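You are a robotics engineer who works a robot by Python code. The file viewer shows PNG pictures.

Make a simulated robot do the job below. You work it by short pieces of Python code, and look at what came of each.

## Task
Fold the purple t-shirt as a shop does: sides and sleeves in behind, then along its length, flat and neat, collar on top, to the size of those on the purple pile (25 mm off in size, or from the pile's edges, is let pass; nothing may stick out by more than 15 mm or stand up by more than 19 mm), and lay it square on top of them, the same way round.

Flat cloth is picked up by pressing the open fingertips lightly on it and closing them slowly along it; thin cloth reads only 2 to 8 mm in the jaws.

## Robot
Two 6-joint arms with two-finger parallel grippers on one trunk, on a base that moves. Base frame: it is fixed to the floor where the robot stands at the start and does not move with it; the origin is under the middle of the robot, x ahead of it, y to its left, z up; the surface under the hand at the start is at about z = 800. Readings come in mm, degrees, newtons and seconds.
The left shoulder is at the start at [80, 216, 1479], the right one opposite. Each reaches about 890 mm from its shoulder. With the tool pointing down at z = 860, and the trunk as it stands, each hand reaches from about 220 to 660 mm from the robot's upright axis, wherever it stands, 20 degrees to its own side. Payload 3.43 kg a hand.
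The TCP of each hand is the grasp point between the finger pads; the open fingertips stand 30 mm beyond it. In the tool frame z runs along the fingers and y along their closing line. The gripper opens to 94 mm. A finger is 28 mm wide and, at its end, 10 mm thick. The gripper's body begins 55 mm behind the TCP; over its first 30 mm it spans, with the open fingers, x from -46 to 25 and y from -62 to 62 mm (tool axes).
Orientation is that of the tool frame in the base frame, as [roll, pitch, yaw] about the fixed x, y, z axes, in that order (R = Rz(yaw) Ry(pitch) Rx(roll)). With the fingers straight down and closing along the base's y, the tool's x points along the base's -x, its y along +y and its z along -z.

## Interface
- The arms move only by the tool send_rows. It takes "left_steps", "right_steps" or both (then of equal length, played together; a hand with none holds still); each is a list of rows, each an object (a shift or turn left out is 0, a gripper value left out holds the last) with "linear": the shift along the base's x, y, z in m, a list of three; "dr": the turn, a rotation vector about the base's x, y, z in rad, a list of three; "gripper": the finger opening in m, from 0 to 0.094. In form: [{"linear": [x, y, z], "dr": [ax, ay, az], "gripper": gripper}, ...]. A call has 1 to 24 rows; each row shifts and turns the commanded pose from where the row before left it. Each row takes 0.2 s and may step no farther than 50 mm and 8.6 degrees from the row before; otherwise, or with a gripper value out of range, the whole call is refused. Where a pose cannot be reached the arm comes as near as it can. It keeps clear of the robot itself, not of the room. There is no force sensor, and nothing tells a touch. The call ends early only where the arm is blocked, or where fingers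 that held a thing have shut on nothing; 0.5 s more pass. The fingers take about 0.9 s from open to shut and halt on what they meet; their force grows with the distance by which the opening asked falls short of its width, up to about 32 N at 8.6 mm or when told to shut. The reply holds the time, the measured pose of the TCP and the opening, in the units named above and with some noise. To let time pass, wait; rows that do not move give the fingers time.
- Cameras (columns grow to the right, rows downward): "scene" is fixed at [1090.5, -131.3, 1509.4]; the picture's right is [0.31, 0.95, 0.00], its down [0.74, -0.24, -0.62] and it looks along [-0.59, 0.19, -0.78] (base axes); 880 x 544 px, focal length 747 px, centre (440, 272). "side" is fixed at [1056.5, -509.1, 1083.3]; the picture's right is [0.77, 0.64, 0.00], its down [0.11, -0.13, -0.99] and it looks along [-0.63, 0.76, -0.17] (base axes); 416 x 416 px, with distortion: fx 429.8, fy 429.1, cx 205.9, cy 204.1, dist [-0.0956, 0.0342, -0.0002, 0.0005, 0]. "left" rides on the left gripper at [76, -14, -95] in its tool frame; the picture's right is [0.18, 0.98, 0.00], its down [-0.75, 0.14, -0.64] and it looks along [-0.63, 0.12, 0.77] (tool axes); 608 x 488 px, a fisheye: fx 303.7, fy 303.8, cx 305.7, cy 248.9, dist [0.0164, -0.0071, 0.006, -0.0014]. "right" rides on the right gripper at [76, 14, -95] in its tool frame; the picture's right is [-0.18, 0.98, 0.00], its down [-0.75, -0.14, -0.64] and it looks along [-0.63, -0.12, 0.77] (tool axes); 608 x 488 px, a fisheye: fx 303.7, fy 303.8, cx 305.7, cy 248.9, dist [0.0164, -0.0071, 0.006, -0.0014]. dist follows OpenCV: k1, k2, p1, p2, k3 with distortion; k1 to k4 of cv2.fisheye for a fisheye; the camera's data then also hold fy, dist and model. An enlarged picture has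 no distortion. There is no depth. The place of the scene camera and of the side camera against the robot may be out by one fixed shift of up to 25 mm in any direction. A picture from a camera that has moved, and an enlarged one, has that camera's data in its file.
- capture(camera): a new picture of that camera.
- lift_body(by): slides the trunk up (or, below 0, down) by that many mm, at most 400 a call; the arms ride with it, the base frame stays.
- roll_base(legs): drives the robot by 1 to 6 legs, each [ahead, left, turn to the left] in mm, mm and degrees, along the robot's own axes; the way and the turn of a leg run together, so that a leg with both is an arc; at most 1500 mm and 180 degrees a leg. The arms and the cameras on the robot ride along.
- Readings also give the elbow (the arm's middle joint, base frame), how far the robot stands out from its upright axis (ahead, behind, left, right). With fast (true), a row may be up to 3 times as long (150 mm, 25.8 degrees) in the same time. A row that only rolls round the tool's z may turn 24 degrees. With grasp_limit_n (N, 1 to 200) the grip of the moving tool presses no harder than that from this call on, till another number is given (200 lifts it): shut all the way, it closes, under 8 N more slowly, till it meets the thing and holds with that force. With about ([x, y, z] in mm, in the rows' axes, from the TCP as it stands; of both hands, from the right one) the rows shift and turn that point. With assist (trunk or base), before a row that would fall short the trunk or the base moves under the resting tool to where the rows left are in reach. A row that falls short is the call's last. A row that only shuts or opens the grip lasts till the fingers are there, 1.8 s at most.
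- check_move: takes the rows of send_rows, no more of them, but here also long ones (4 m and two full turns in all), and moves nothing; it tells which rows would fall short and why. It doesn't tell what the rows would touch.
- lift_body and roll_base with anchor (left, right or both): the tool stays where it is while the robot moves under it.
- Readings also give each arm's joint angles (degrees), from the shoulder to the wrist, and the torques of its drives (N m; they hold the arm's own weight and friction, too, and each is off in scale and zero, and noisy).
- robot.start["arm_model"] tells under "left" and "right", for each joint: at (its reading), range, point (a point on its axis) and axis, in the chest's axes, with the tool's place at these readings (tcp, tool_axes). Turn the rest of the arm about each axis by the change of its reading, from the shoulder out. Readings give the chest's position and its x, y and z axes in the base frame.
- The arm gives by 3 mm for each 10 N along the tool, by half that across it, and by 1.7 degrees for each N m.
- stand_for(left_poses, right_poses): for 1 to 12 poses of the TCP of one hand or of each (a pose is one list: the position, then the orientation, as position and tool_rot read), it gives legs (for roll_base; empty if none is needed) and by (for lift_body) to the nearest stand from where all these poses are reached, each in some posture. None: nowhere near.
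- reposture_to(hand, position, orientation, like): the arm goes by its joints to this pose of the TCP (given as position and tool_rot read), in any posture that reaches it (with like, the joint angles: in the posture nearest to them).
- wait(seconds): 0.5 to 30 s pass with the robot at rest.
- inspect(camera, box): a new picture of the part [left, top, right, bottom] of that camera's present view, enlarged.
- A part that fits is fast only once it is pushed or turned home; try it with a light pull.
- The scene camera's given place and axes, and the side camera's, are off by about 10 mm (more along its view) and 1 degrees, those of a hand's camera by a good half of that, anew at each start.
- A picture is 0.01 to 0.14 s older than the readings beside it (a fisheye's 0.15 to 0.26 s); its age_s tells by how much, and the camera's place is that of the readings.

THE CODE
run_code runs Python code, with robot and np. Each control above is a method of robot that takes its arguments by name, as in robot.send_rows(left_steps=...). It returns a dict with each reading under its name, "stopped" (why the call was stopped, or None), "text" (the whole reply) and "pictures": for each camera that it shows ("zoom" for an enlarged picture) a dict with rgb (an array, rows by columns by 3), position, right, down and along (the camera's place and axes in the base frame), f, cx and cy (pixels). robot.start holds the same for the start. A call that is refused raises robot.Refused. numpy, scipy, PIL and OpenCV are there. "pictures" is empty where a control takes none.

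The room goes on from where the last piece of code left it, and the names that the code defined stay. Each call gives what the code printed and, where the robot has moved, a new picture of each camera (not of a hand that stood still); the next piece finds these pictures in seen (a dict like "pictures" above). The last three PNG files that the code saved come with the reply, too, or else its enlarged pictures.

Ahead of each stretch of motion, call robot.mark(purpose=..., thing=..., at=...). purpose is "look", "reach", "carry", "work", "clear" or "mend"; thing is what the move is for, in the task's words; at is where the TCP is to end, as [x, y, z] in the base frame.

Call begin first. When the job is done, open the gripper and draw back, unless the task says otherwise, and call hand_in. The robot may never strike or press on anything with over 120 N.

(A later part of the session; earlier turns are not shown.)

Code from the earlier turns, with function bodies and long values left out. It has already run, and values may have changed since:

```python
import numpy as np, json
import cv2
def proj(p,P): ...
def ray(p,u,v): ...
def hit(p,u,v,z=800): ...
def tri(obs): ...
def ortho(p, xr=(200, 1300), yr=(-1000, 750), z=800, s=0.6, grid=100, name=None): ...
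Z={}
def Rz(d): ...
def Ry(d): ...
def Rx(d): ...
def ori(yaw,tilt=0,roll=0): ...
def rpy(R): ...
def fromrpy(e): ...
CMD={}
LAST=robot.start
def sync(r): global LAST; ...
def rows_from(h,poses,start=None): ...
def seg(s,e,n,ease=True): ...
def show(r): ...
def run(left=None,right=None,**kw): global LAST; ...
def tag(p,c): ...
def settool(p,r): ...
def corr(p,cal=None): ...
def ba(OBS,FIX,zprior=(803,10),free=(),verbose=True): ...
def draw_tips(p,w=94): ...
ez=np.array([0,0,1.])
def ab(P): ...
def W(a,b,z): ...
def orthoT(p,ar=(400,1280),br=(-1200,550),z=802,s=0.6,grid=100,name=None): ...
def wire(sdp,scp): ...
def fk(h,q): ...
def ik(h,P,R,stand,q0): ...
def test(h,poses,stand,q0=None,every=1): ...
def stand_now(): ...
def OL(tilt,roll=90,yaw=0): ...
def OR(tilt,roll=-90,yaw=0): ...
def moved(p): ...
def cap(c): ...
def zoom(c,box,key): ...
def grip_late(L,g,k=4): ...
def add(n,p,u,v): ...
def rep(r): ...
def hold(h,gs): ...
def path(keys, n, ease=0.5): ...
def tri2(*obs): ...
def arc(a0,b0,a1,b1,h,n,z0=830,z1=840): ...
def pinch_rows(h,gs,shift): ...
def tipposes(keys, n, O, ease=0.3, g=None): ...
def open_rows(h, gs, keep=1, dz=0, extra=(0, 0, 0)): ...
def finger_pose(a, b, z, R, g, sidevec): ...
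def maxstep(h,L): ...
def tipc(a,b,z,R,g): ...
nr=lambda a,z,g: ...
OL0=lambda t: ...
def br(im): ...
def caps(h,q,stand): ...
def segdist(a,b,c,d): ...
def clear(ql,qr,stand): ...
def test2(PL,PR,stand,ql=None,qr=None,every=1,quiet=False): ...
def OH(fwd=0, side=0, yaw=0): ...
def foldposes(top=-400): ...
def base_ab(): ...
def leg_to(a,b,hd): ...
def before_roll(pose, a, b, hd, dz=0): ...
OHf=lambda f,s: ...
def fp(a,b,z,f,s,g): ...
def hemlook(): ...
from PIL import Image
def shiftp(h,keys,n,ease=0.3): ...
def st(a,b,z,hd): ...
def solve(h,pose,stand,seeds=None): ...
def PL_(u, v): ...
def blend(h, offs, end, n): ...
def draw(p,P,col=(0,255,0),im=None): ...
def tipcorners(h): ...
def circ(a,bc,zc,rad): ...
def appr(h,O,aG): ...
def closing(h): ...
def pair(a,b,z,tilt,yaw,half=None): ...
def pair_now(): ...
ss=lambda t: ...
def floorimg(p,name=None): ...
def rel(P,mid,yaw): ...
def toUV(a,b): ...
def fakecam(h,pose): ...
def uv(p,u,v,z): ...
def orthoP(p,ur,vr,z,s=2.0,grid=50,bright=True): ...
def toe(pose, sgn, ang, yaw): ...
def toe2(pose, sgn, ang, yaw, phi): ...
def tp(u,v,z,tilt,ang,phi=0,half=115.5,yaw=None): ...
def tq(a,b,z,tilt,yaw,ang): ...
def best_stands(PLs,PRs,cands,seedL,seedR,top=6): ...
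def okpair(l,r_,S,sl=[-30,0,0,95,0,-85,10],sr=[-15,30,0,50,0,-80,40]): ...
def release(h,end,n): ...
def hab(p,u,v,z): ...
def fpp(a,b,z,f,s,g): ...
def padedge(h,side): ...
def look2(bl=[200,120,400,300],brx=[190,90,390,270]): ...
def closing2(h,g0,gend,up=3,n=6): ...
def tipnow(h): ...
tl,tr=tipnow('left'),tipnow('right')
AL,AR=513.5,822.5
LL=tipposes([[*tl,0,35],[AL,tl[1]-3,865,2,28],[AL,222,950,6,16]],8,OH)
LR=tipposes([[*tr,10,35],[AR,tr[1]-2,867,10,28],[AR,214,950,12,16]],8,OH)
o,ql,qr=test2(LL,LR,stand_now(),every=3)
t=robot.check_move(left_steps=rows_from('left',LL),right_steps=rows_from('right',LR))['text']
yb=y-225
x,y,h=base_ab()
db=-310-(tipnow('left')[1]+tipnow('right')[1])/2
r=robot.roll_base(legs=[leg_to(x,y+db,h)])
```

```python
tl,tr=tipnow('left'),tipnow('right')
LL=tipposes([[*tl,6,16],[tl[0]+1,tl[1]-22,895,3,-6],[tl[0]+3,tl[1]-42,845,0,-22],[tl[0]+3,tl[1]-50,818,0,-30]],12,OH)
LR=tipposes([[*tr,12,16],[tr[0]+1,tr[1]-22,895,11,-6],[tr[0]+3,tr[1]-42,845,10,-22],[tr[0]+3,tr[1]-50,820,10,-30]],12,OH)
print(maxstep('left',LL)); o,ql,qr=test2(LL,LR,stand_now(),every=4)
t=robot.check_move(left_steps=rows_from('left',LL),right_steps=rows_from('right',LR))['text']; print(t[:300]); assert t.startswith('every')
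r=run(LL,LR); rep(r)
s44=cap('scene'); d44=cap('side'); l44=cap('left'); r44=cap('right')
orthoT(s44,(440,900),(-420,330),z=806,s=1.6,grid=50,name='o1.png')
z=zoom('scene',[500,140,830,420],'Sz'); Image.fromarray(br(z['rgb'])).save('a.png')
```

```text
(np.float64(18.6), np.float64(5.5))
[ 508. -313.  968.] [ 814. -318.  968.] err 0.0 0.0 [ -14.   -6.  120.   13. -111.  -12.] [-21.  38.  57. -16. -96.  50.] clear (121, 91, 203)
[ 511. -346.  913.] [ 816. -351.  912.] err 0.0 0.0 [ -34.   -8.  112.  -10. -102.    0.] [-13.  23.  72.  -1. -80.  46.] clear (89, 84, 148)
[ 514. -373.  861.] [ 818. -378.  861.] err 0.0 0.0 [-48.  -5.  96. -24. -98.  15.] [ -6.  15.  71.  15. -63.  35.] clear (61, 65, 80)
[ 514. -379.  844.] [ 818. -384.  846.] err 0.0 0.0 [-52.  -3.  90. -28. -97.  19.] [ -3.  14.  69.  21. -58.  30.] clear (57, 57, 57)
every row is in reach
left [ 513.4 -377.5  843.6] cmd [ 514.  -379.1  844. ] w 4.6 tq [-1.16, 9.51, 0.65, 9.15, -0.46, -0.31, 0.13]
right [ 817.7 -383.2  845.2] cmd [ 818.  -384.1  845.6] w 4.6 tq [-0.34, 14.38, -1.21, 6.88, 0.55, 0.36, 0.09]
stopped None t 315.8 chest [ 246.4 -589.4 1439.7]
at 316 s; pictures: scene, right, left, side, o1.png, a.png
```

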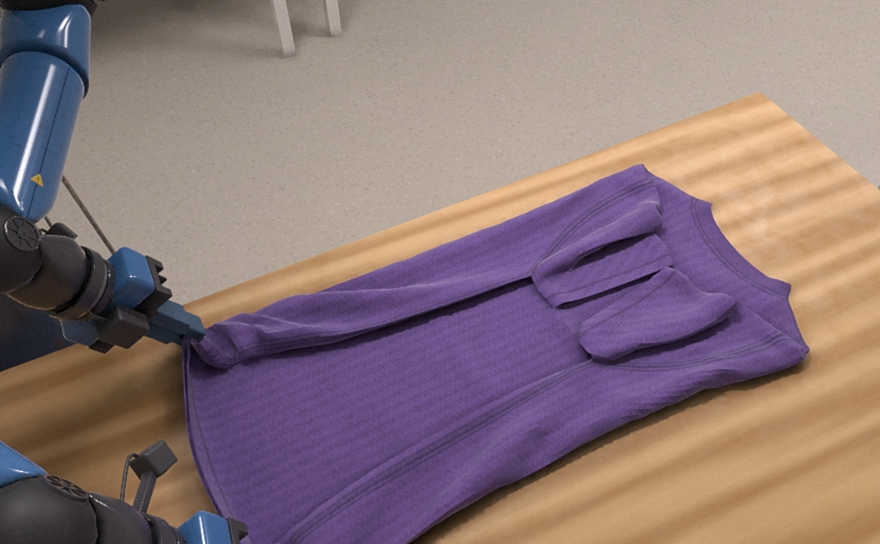

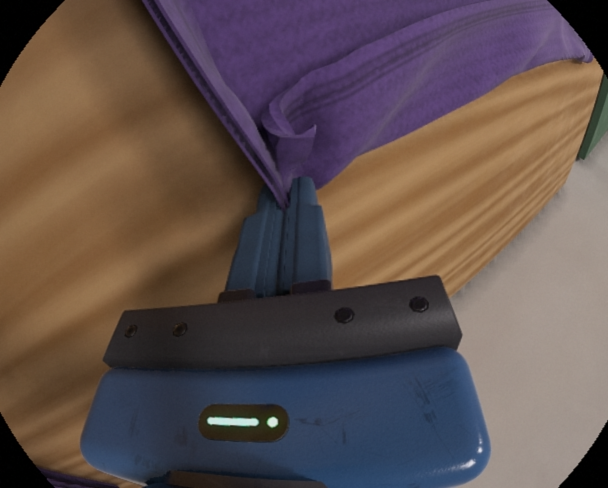

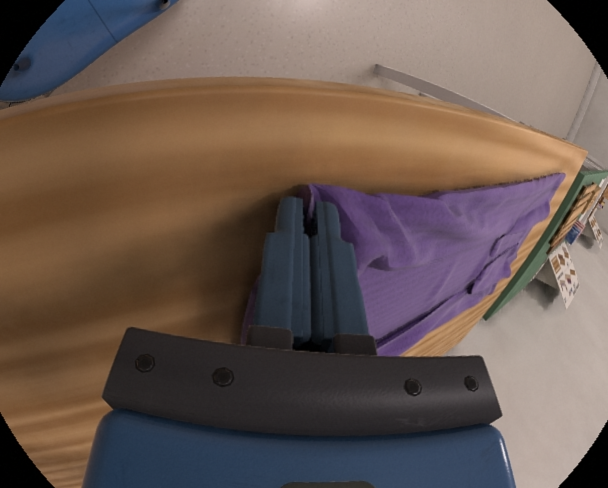

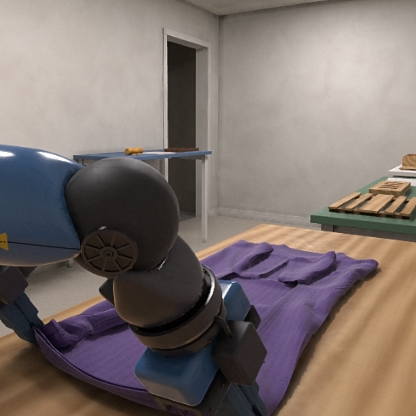

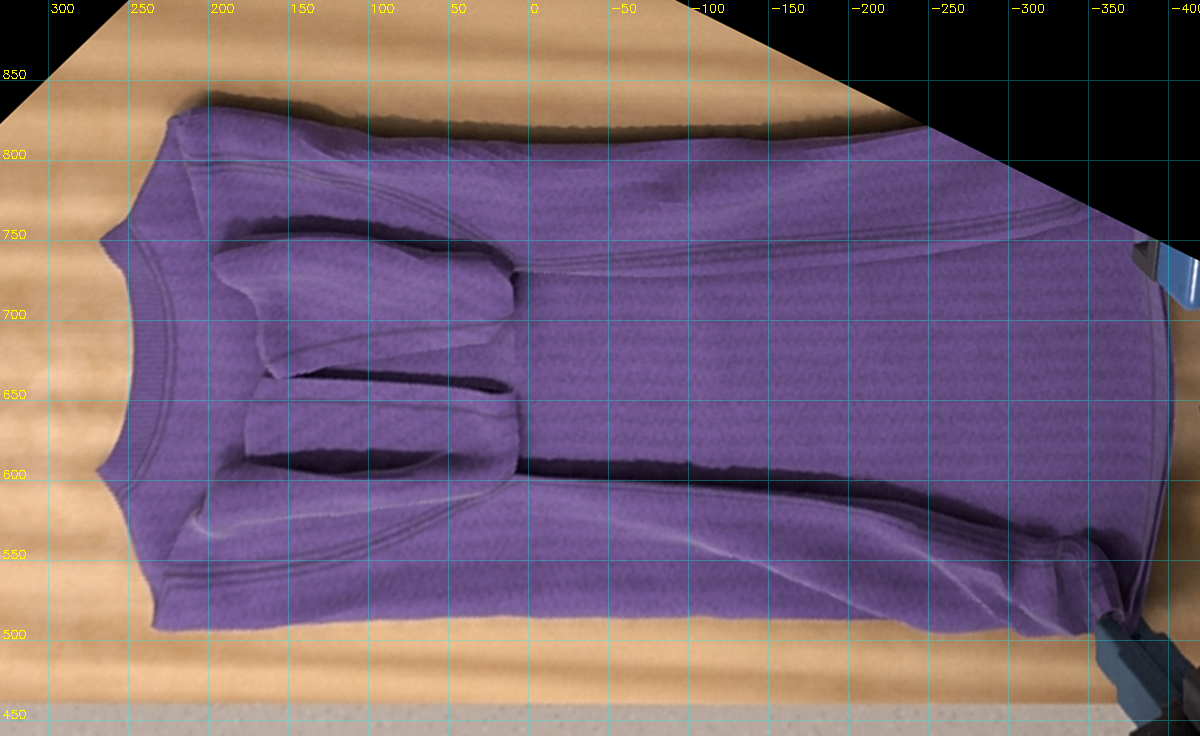

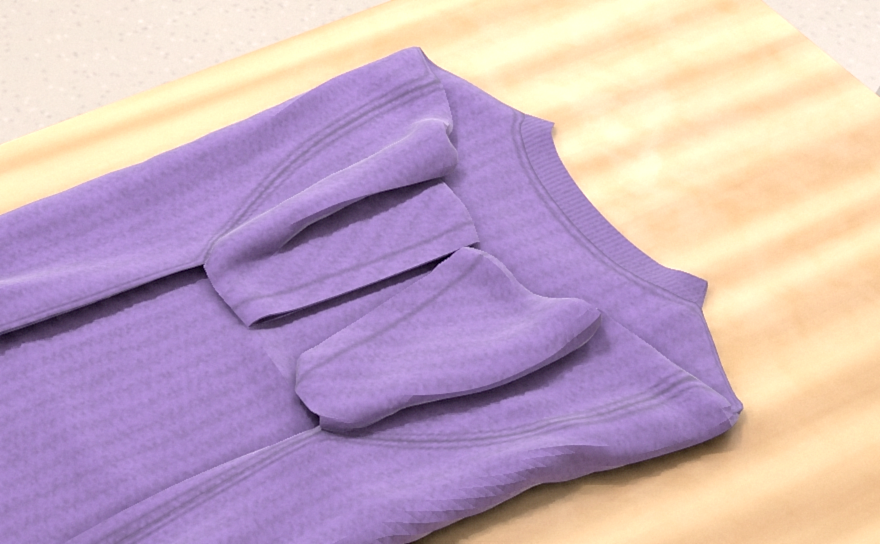

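```python
def OA(t,yaw=0): return OL(t,90,yaw)
for c in [(200,-100,1440,0),(230,-100,1440,0),(170,-100,1440,0),(200,-100,1400,0)]:
    S=st(*c); res=[]
    for (al,bl_,zl,tl_),(ar,br_,zr,tr_) in [((680,140,822,35),(770,-360,812,35)),((540,140,900,25),(700,-360,815,35)),((670,120,960,0),(700,-360,815,20)),((790,110,822,-25),(700,-360,900,0)),((655,140,818,-30),(565,-360,815,-30)),((830,140,900,-5),(640,-360,815,-30)),((560,110,822,35),(640,-360,900,0))]:
        l=tipc(al,bl_,zl,OA(tl_),8); r_=tipc(ar,br_,zr,OA(tr_),8)
        ql,e1,_,_=ik('left',l[0],l[1],S,np.array([5,20,0,70,0,-80,-90.])); qr,e2,_,_=ik('right',r_[0],r_[1],S,np.array([5,20,0,70,0,-80,90.]))
        res.append((round(e1),round(e2),int(ql[3]),int(qr[3]),int(ql[5]),int(qr[5]),clear(ql,qr,S)[1]))
    print(c,res)
```

```text
(200, -100, 1440, 0) [(0, 0, 98, 81, -50, -48, 75), (0, 0, 128, 93, -72, -49, 63), (5, 0, 108, 91, -114, -69, 104), (34, 0, 12, 93, -80, -104, 154), (0, 0, 50, 75, -106, -113, 145), (0, 0, 49, 54, -93, -107, 207), (0, 0, 110, 104, -43, -106, 80)]
(230, -100, 1440, 0) [(0, 0, 101, 86, -49, -49, 69), (0, 0, 130, 97, -69, -49, 60), (8, 0, 114, 95, -114, -69, 90), (16, 0, 12, 99, -83, -105, 135), (0, 1, 60, 81, -110, -114, 125), (0, 0, 61, 63, -98, -110, 180), (0, 0, 112, 110, -41, -107, 81)]
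(170, -100, 1440, 0) [(0, 0, 94, 75, -50, -47, 85), (0, 0, 125, 89, -74, -49, 65), (0, 0, 102, 85, -114, -68, 122), (52, 0, 12, 86, -78, -102, 174), (0, 0, 35, 67, -100, -112, 168), (0, 0, 31, 41, -84, -102, 239), (0, 0, 108, 99, -46, -105, 79)]
(200, -100, 1400, 0) [(0, 0, 106, 90, -57, -55, 75), (0, 0, 135, 101, -79, -56, 63), (27, 0, 114, 98, -114, -76, 103), (19, 0, 12, 99, -86, -111, 159), (2, 26, 61, 84, -114, -114, 134), (0, 5, 58, 64, -101, -114, 198), (0, 0, 118, 110, -50, -113, 80)]
at 316 s; pictures: none, as the robot has not moved
```

```python
ps=cap('scene'); 
orthoT(ps,(440,900),(-460,330),806,1.5,50,'a.png')
pz=zoom('scene',[200,200,880,544],'S'); Image.fromarray(br(pz['rgb'])).save('b.png')
pd=zoom('side',[100,150,416,416],'D'); Image.fromarray(br(pd['rgb'])).save('c.png')
print(pz['rgb'].shape,pd['rgb'].shape)
show(LAST)
```

```text
(544, 880, 3) (416, 416, 3)
t 315.8 stopped None
left [565.4, -294.0, 843.6] [150.2, -0.1, -171.3] w 4.6 q [-52.0, -3.0, 0.0, 89.8, -28.1, -97.2, 19.1] el [272.0, -332.0, 1076.0]
right [866.9, -252.8, 845.2] [149.8, 8.5, -176.4] w 4.6 q [-3.3, 13.7, 0.0, 69.3, 20.7, -58.4, 30.8] el [623.0, -572.0, 1097.0]
base [337.6, -545.1, 40.5] chest [334.1, -544.5, 1439.7]
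at 316 s; pictures: a.png, b.png, c.png
```

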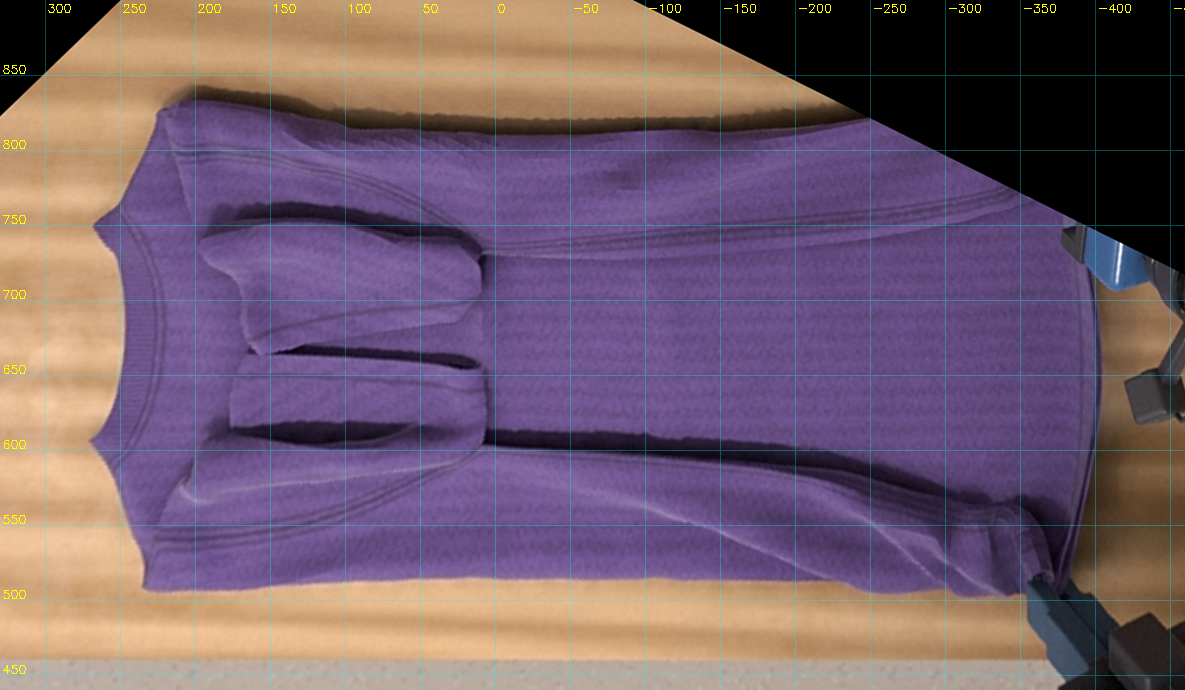

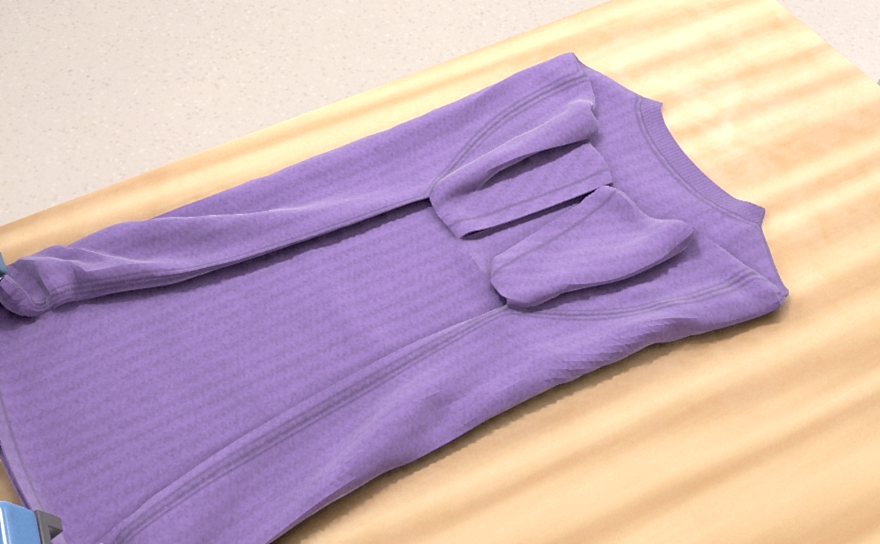

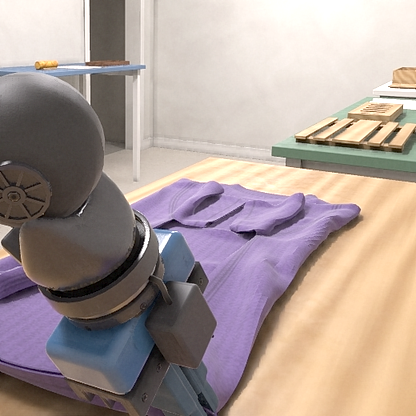

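```python
pl=cap('left'); pr=cap('right')
Image.fromarray(np.hstack([br(pl['rgb']),br(pr['rgb'])])).save('a.png')
```

```text
at 316 s; pictures: a.png
```

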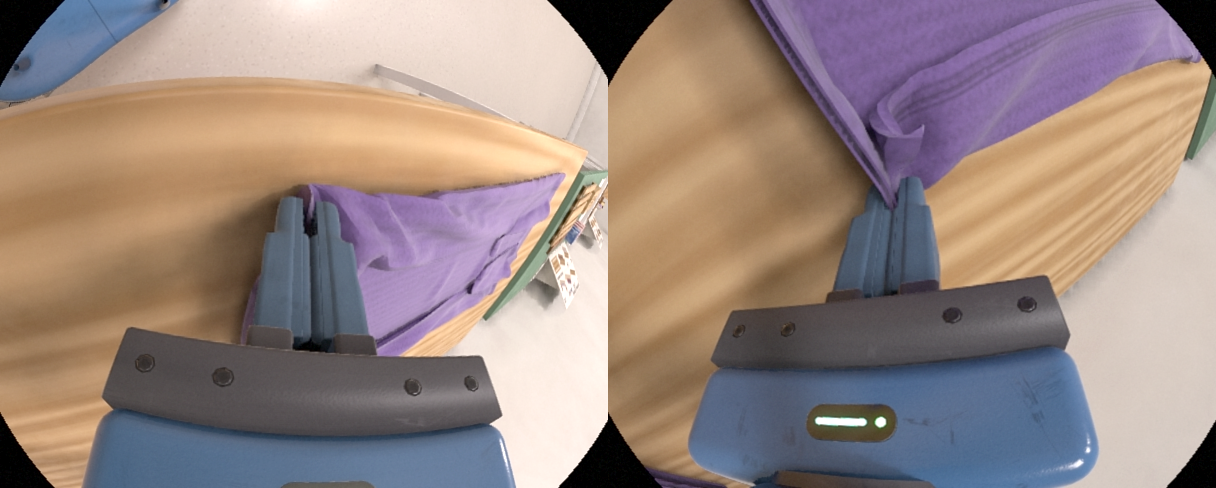

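```python
p0=dict(robot.start['pictures']['scene']); tag(p0,'scene')
orthoT(p0,(400,1150),(-550,480),803,1.1,50,'a.png')
pz=zoom('scene',[520,230,860,440],'S'); Image.fromarray(br(pz['rgb'])).save('b.png')
pd=zoom('side',[140,150,380,390],'D'); Image.fromarray(cv2.resize(br(pd['rgb']),(832,832),interpolation=cv2.INTER_CUBIC)).save('c.png')
```

```text
at 316 s; pictures: a.png, b.png, c.png
```

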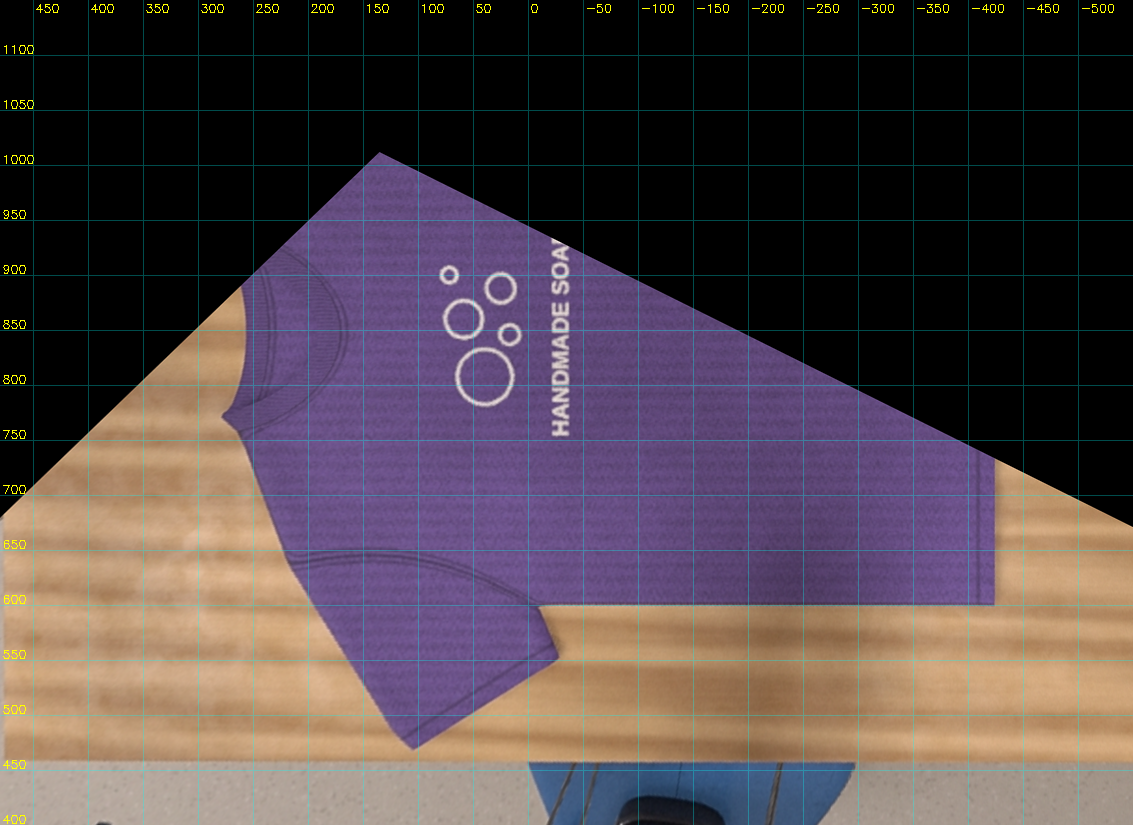

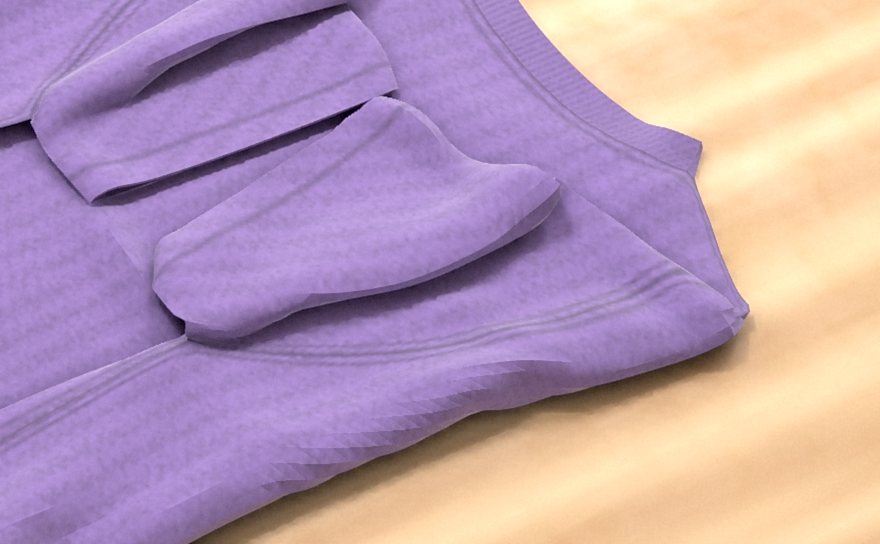

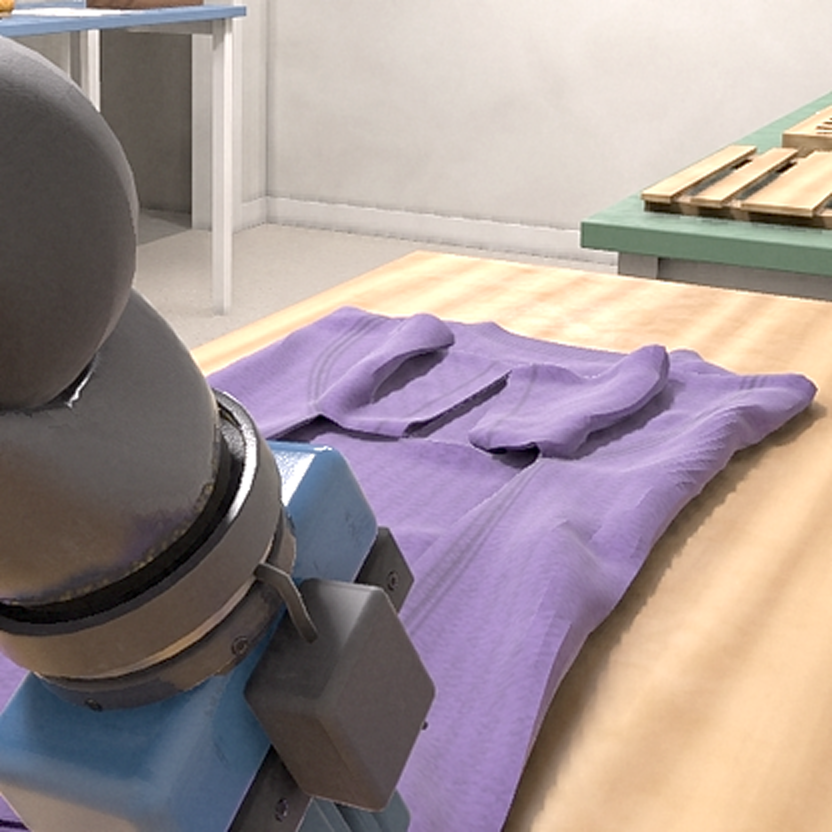

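```python
pz=zoom('scene',[490,330,640,425],'S'); 
im=pz['rgb'].astype(float); g=im.mean(2); lo,hi=np.percentile(g,[2,99]); 
Image.fromarray(np.clip((im-lo)/(hi-lo)*200+20,0,255).astype(np.uint8)).save('a.png')
pz=zoom('scene',[420,230,880,515],'S2')
orthoT(pz,(480,860),(-150,300),803,2.6,50,'b.png')
pd=zoom('side',[200,240,310,350],'D'); Image.fromarray(cv2.resize(br(pd['rgb']),(832,832),interpolation=cv2.INTER_CUBIC)).save('c.png')
```

```text
at 316 s; pictures: a.png, b.png, c.png
```

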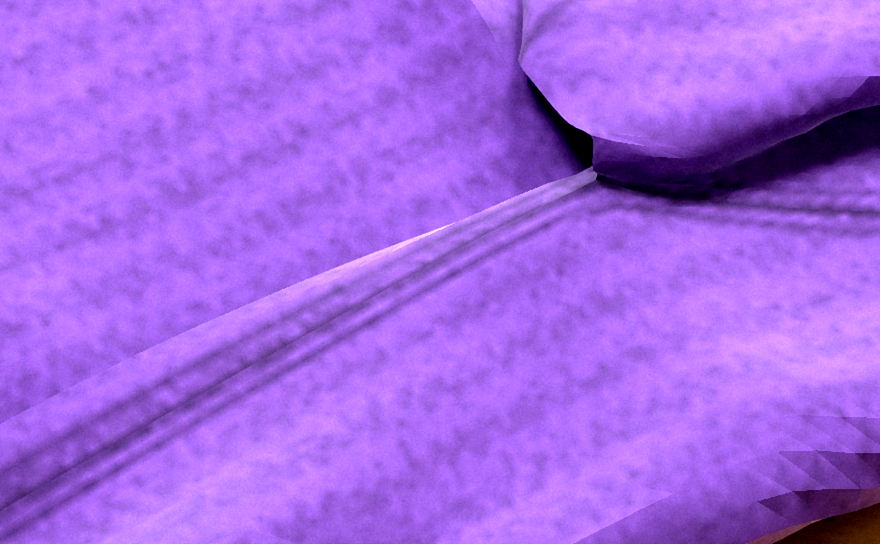

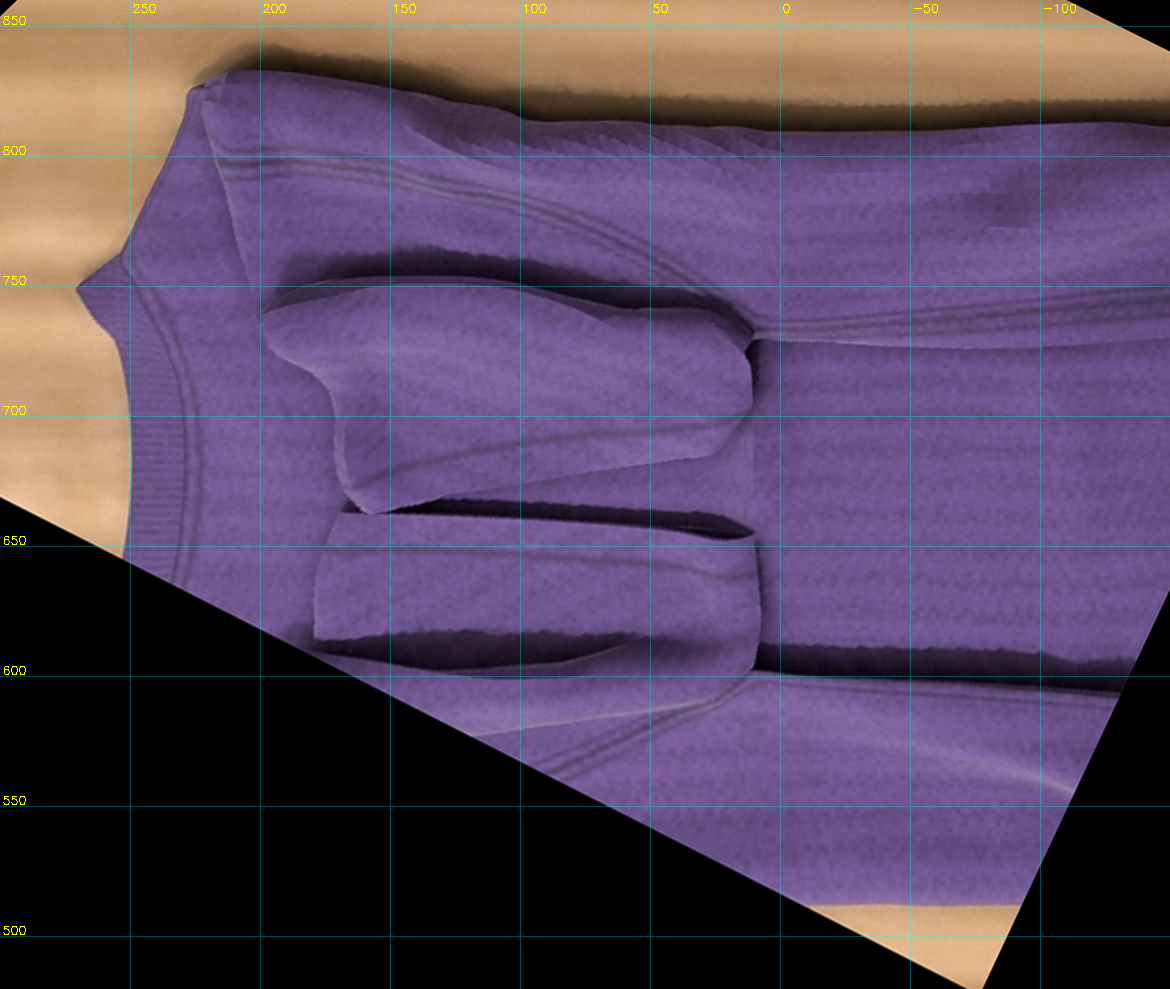

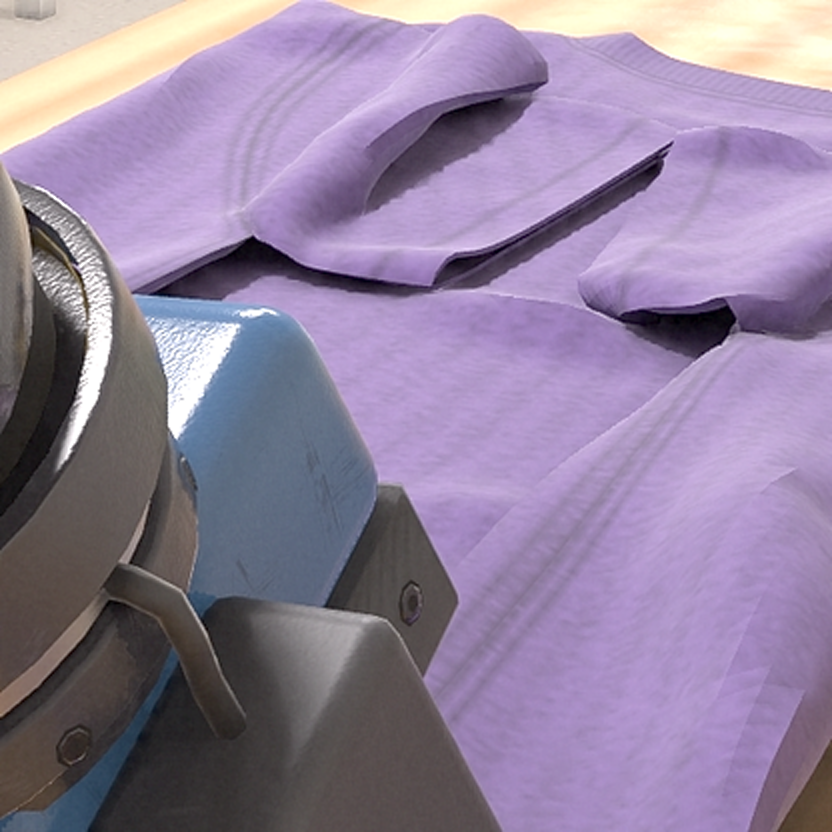

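```python
ST=(222,-100,0)
hl=tipc(660,200,930,OA(12),80); hr=tipc(660,-330,930,OA(12),80)
el=before_roll(hl,*ST); er=before_roll(hr,*ST)
print(ab(el[0]),ab(er[0]))
def relback(h,end,n,g=40,back=(8,22,40)):
    p,R,_=CMD[h]; z=R[:,2]
    out=[(p,R,18),(p+ez*1,R,30)]+[(p-z*d+ez*d*0.3,R,g if i==0 else None) for i,d in enumerate(back)]
    s=seg((out[-1][0],R,g),end,n)
    # bow upward
    return out+[(q+ez*40*np.sin(np.pi*(i+1)/n),Q,gg if (i%3==2 or i==n-1) else None) for i,(q,Q,gg) in enumerate(s)]
LL=relback('left',el,14); LR=relback('right',er,14)
print(maxstep(rows_from('left',LL)),maxstep(rows_from('right',LR)))
o=test2(LL,LR,stand_now(),every=2)
print(robot.check_move(left_steps=rows_from('left',LL),right_steps=rows_from('right',LR))['text'])
print(leg_to(*ST))
```

```text
[ 459.8456803  -108.61027641  959.34442802] [ 737.95203881 -559.78302975  959.34442802]
Traceback (most recent call last):
  File "code144", line 13, in <module>
    print(maxstep(rows_from('left',LL)),maxstep(rows_from('right',LR)))
          ~~~~~~~^^^^^^^^^^^^^^^^^^^^^^
TypeError: maxstep() missing 1 required positional argument: 'L'
at 316 s; pictures: none, as the robot has not moved
```

```python
print(maxstep('left',LL),maxstep('right',LR))
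o=test2(LL,LR,stand_now(),every=2)
print(robot.check_move(left_steps=rows_from('left',LL),right_steps=rows_from('right',LR))['text'])
print(leg_to(*ST))
```

```text
(np.float64(27.2), np.float64(5.4)) (np.float64(22.8), np.float64(5.2))
[ 514. -379.  844.] [ 818. -384.  846.] err 0.0 0.0 [-52.  -3.  90. -28. -97.  20.] [ -3.  14.  69.  21. -58.  30.] clear (56, 57, 57)
[ 514. -383.  853.] [ 817. -388.  855.] err 0.0 0.0 [-53.  -3.  91. -28. -99.  19.] [ -3.  13.  72.  21. -60.  31.] clear (52, 55, 67)
[ 514. -399.  891.] [ 811. -404.  892.] err 0.0 0.0 [ -55.   -2.   98.  -28. -106.   18.] [ -1.  10.  83.  20. -68.  32.] clear (38, 50, 104)
[ 509. -370.  915.] [ 804. -419.  916.] err 0.0 0.0 [ -51.   -6.  106.  -29. -106.    6.] [ -1.   7.  91.  17. -74.  40.] clear (74, 60, 130)
[ 501. -329.  939.] [ 793. -442.  939.] err 0.0 0.0 [ -42.  -10.  115.  -27. -103.  -11.] [ -1.   5.  99.  13. -80.  50.] clear (127, 74, 157)
[ 492. -280.  958.] [ 781. -468.  959.] err 0.0 0.0 [ -30.  -13.  122.  -22. -100.  -32.] [ -1.   2. 106.  10. -87.  60.] clear (177, 88, 180)
[ 482. -228.  970.] [ 768. -496.  971.] err 0.0 0.0 [-15. -13. 125. -14. -98. -55.] [  0.   0. 112.   6. -93.  69.] clear (227, 90, 196)
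[ 473. -179.  974.] [ 756. -522.  974.] err 0.0 0.0 [ -1. -11. 124.  -6. -98. -77.] [  1.  -2. 116.   4. -97.  77.] clear (283, 83, 203)
[ 465. -137.  970.] [ 745. -544.  970.] err 0.0 0.0 [   9.   -7.  120.   -0. -100.  -93.] [   2.   -4.  117.    2. -100.   83.] clear (311, 89, 202)
[ 460. -109.  959.] [ 738. -560.  959.] err 0.0 0.0 [  15.   -4.  116.    3. -100. -104.] [   3.   -5.  117.    1. -100.   87.] clear (311, 93, 193)
every row is in reach
[108.5, 485.7, -31.65]
at 316 s; pictures: scene, side
```

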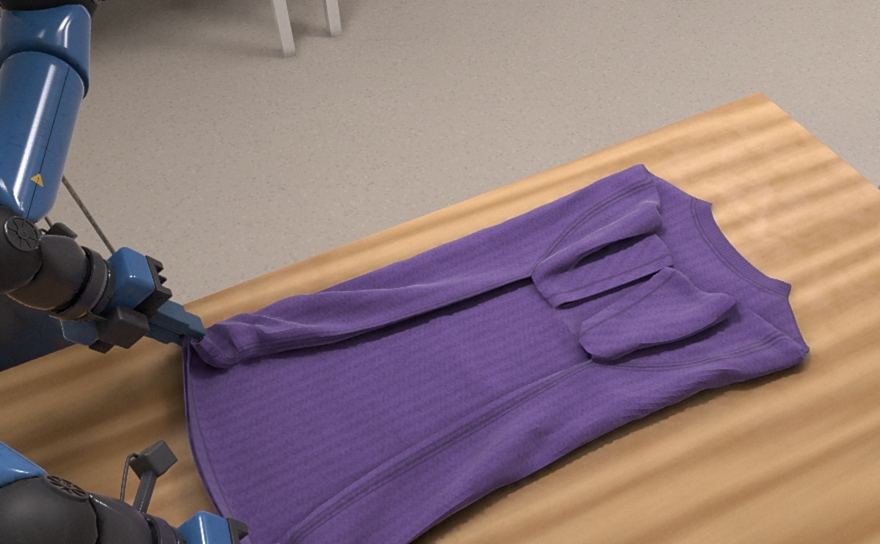

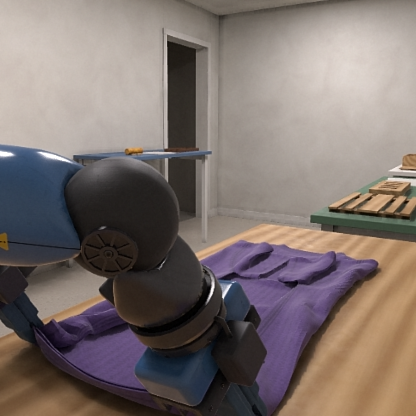

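```python
def relback(h,end,n,g=40,back=((7,3),(17,10),(24,26))):
    p,R,_=CMD[h]; z=R[:,2]
    out=[(p,R,18),(p+ez*1,R,30)]+[(p-z*d+ez*u,R,g if i==0 else None) for i,(d,u) in enumerate(back)]
    s=seg((out[-1][0],R,g),end,n)
    return out+[(q+ez*35*np.sin(np.pi*(i+1)/n),Q,gg if (i%3==2 or i==n-1) else None) for i,(q,Q,gg) in enumerate(s)]
LL=relback('left',el,12); LR=relback('right',er,12)
print(maxstep('left',LL),maxstep('right',LR))
robot.mark(purpose='clear',thing='hem of the purple t-shirt',at=[float(x) for x in el[0]])
r=run(LL,LR); rep(r)
if not r['stopped']:
    robot.mark(purpose='reach',thing='purple t-shirt',at=[float(x) for x in hl[0]])
    r=robot.roll_base(legs=[leg_to(*ST)]); sync(r); rep(r); print(base_ab())
ps=cap('scene'); orthoT(ps,(440,900),(-460,330),806,1.5,50,'a.png')
```

```text
(np.float64(30.9), np.float64(6.3)) (np.float64(22.3), np.float64(6.0))
left [ 460.  -106.4  959.2] cmd [ 459.8 -108.6  959.3] w 80.6 tq [-1.87, 9.53, 1.31, 10.25, -0.08, 0.24, 0.19]
right [ 737.6 -557.9  959. ] cmd [ 738.  -559.8  959.3] w 79.8 tq [0.07, 7.24, -1.22, 6.78, 0.17, 0.11, 0.05]
stopped None t 320.6 chest [ 246.4 -588.8 1439.7]
left [655.6 195.3 959.5] cmd [655.6 195.3 959.5] w 80.6 tq [-1.82, 9.57, 0.39, 9.46, -0.14, 0.23, 0.16]
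right [ 655.4 -334.6  958.9] cmd [ 655.4 -334.6  958.9] w 79.8 tq [-0.22, 7.85, -1.24, 6.61, 0.27, 0.24, 0.07]
stopped None t 323.7 chest [ 220.8 -104.2 1439.6]
(np.float64(216.49062996725638), np.float64(-101.31286757554773), 0.15000000000000036)
at 324 s; pictures: scene, right, left, side, a.png
```

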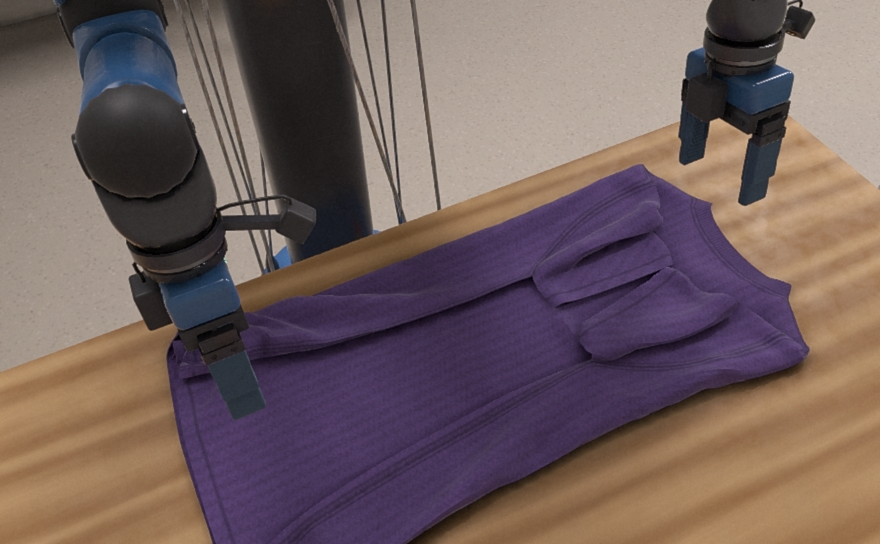

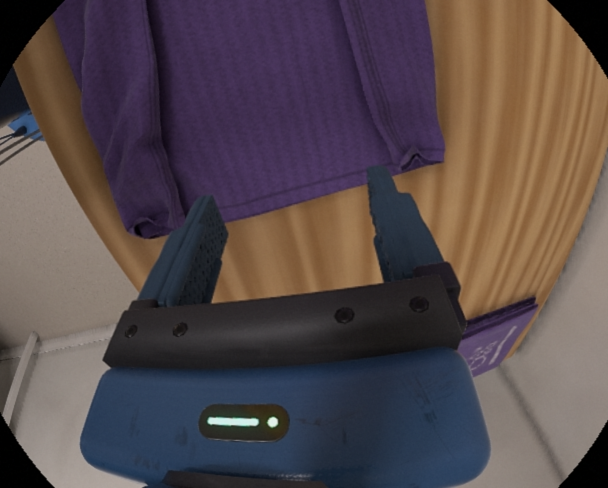

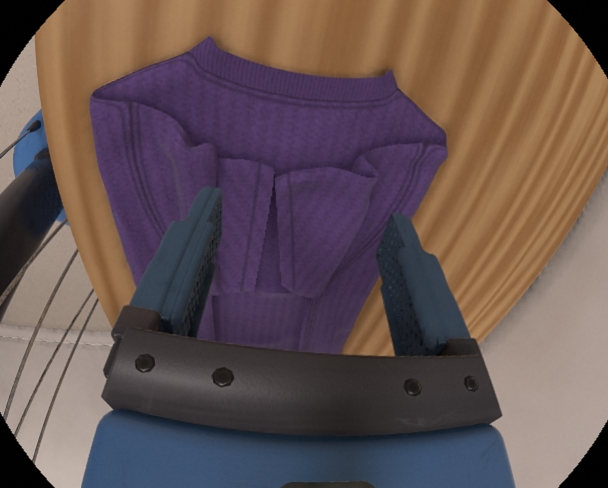

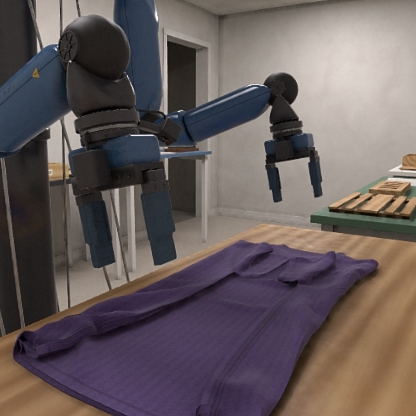

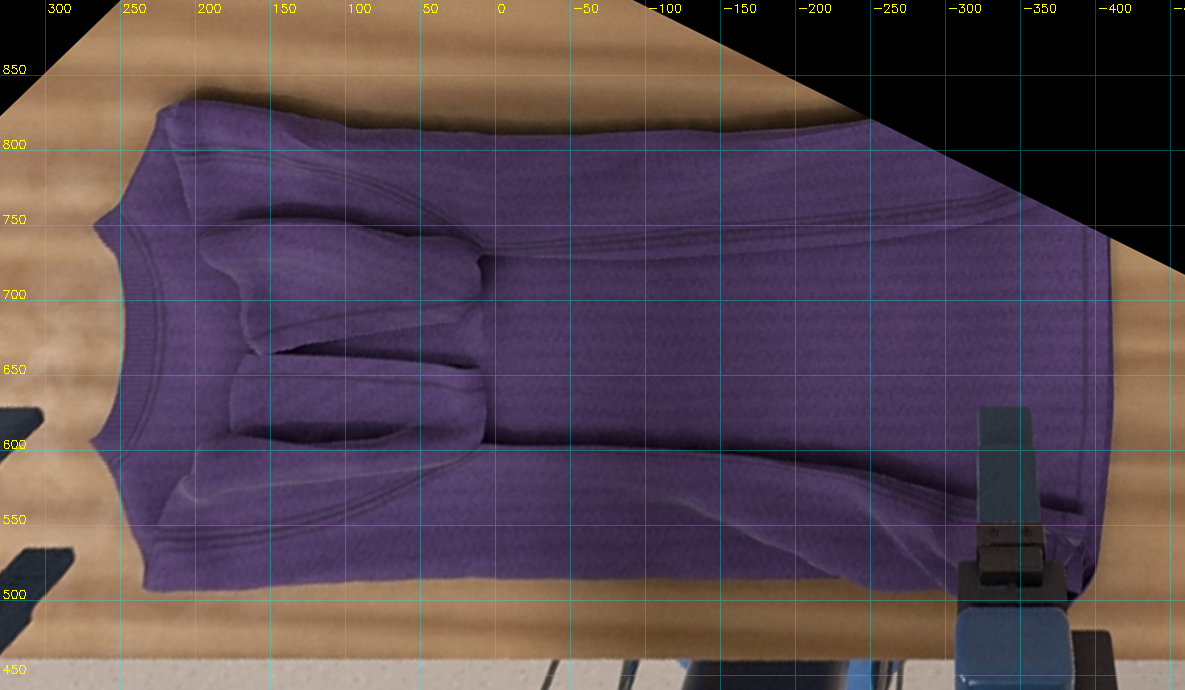

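```python
a=zoom('right',[350,110,470,206],'Rf'); b=zoom('right',[100,170,220,266],'Rn')
Image.fromarray(np.hstack([br(b['rgb']),br(a['rgb'])])).save('a.png')
c=zoom('left',[160,110,410,310],'Lc'); Image.fromarray(br(c['rgb'])).save('b.png')
d=zoom('side',[0,260,260,416],'D'); Image.fromarray(cv2.resize(br(d['rgb']),None,fx=2.5,fy=2.5,interpolation=cv2.INTER_CUBIC)).save('c.png')
print(d['rgb'].shape)
```

```text
(416, 416, 3)
at 324 s; pictures: a.png, b.png, c.png
```

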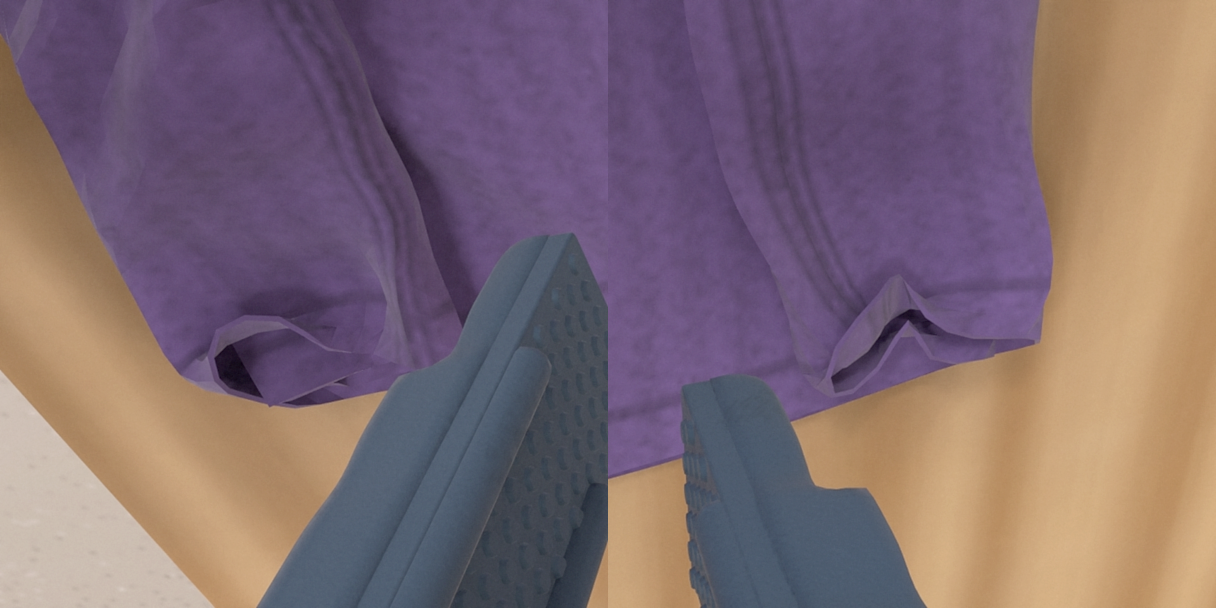

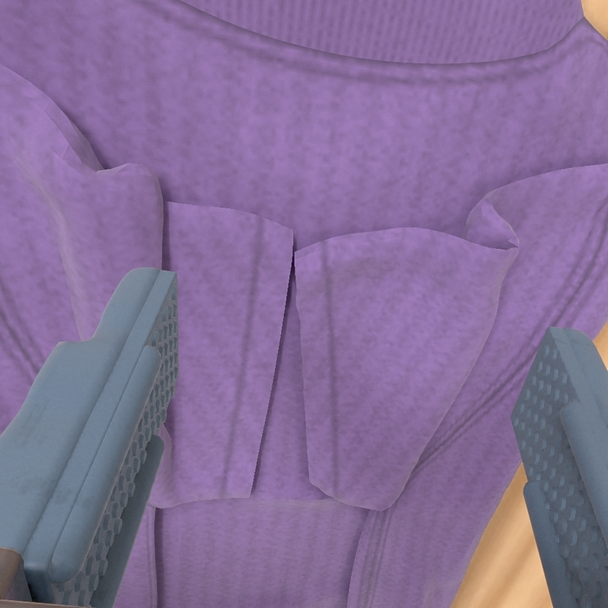

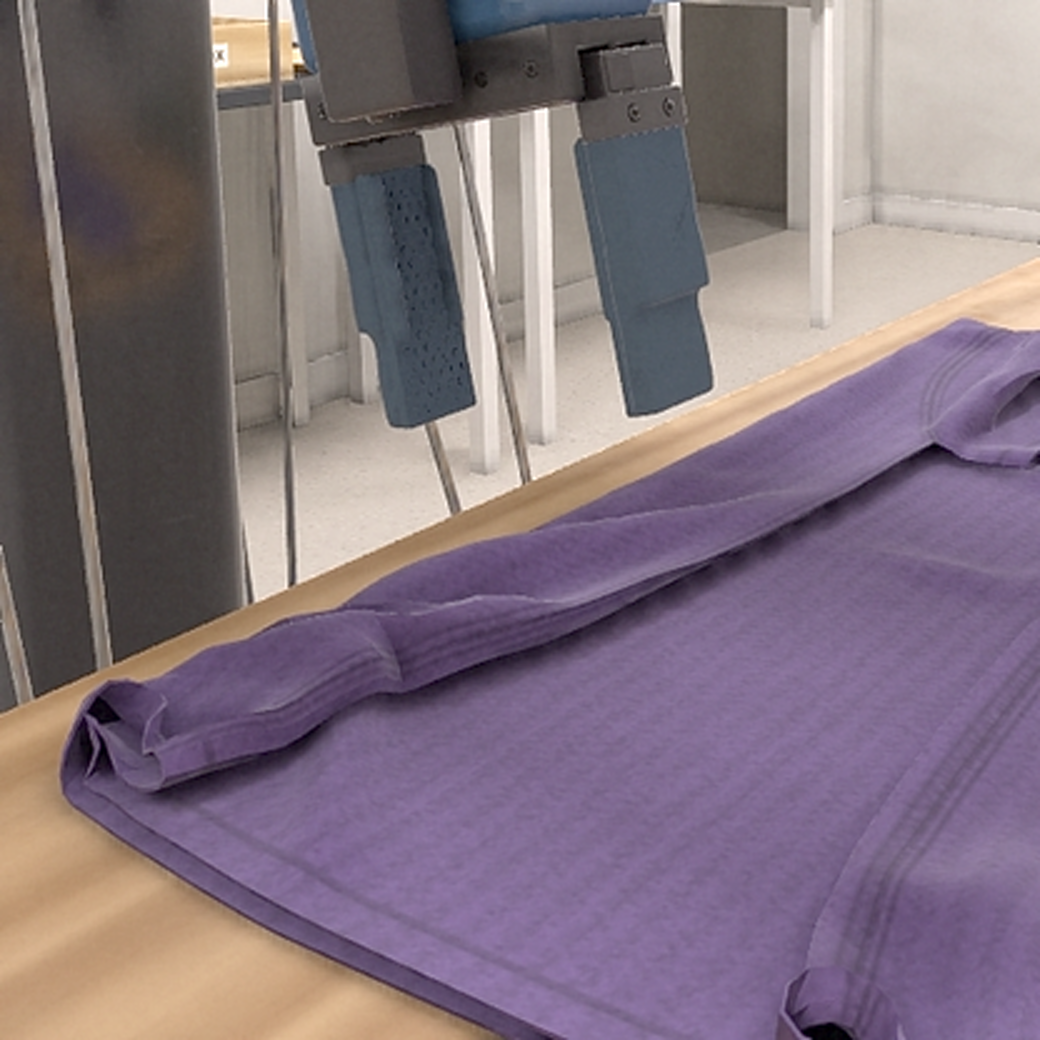

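```python
D=Z['D']; k=2.5
print('far ridge',tri2((Z['Rf'],292,280),(D,815/k,967/k)))
print('near ridge',tri2((Z['Rn'],255,317),(D,122/k,682/k)))
print('near fold corner',tri2((Z['Rn'],195,385),(D,62/k,790/k)))
print('near flap corner',tri2((Z['Rn'],410,368),(D,160/k,770/k)))
for nm,(u,v,z) in dict(farfold=(432,343,803),faredge=(222,395,807),fe2=(165,260,808),fe3=(82,60,808),ff=(445,270,806),ff2=(425,100,806)).items(): print(nm,hab(Z['Rf'],u,v,z))
for nm,(u,v,z) in dict(ne1=(460,315,810),ne2=(415,185,812),ne3=(335,20,815),nf=(100,240,808)).items(): print(nm,hab(Z['Rn'],u,v,z))
S=zoom('scene',[520,230,860,440],'S')
print('far cuff top',tri2((Z['Lc'],296,252),(S,378,97)))
print('near cuff top',tri2((Z['Lc'],293,229),(S,398,92)))
print('near cuff bot',tri2((Z['Lc'],250,497),(S,92,204)))
print('far nose',tri2((Z['Lc'],518,246),(S,560,182)))
print('far cuff bot',tri2((Z['Lc'],310,482),(S,160,240)))
pr=cap('right'); pl=cap('left')
A=orthoT(pr,(460,880),(-450,-100),805,1.6,50); B=orthoT(pl,(460,880),(-60,300),808,1.6,50)
Image.fromarray(br(np.hstack([B,A]))).save('a.png')
```

```text
far ridge (array([ 786.6, -372.1,  825.5]), [4.8, 4.8])
near ridge (array([ 520.8, -371.1,  822.8]), [5.4, 5.4])
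near fold corner (array([ 493.9, -389. ,  792.8]), [7.2, 7.2])
near flap corner (array([ 551.1, -390. ,  815.6]), [4.5, 4.5])
farfold [842.0, -407.0]
faredge [784.0, -403.0]
fe2 [769.0, -365.0]
fe3 [752.0, -320.0]
ff [841.0, -387.0]
ff2 [830.0, -346.0]
ne1 [562.0, -386.0]
ne2 [568.0, -352.0]
ne3 [571.0, -314.0]
nf [499.0, -347.0]
far cuff top (array([666.9, 154.8, 808.6]), [0.3, 0.3])
near cuff top (array([666.2, 165. , 807. ]), [1.4, 1.4])
near cuff bot (array([658.4,   7.8, 809.3]), [1.1, 1.1])
far nose (array([750.8, 176.8, 833.3]), [1.5, 1.5])
far cuff bot (array([689.5,  21.9, 812.8]), [1.1, 1.1])
at 324 s; pictures: a.png
```

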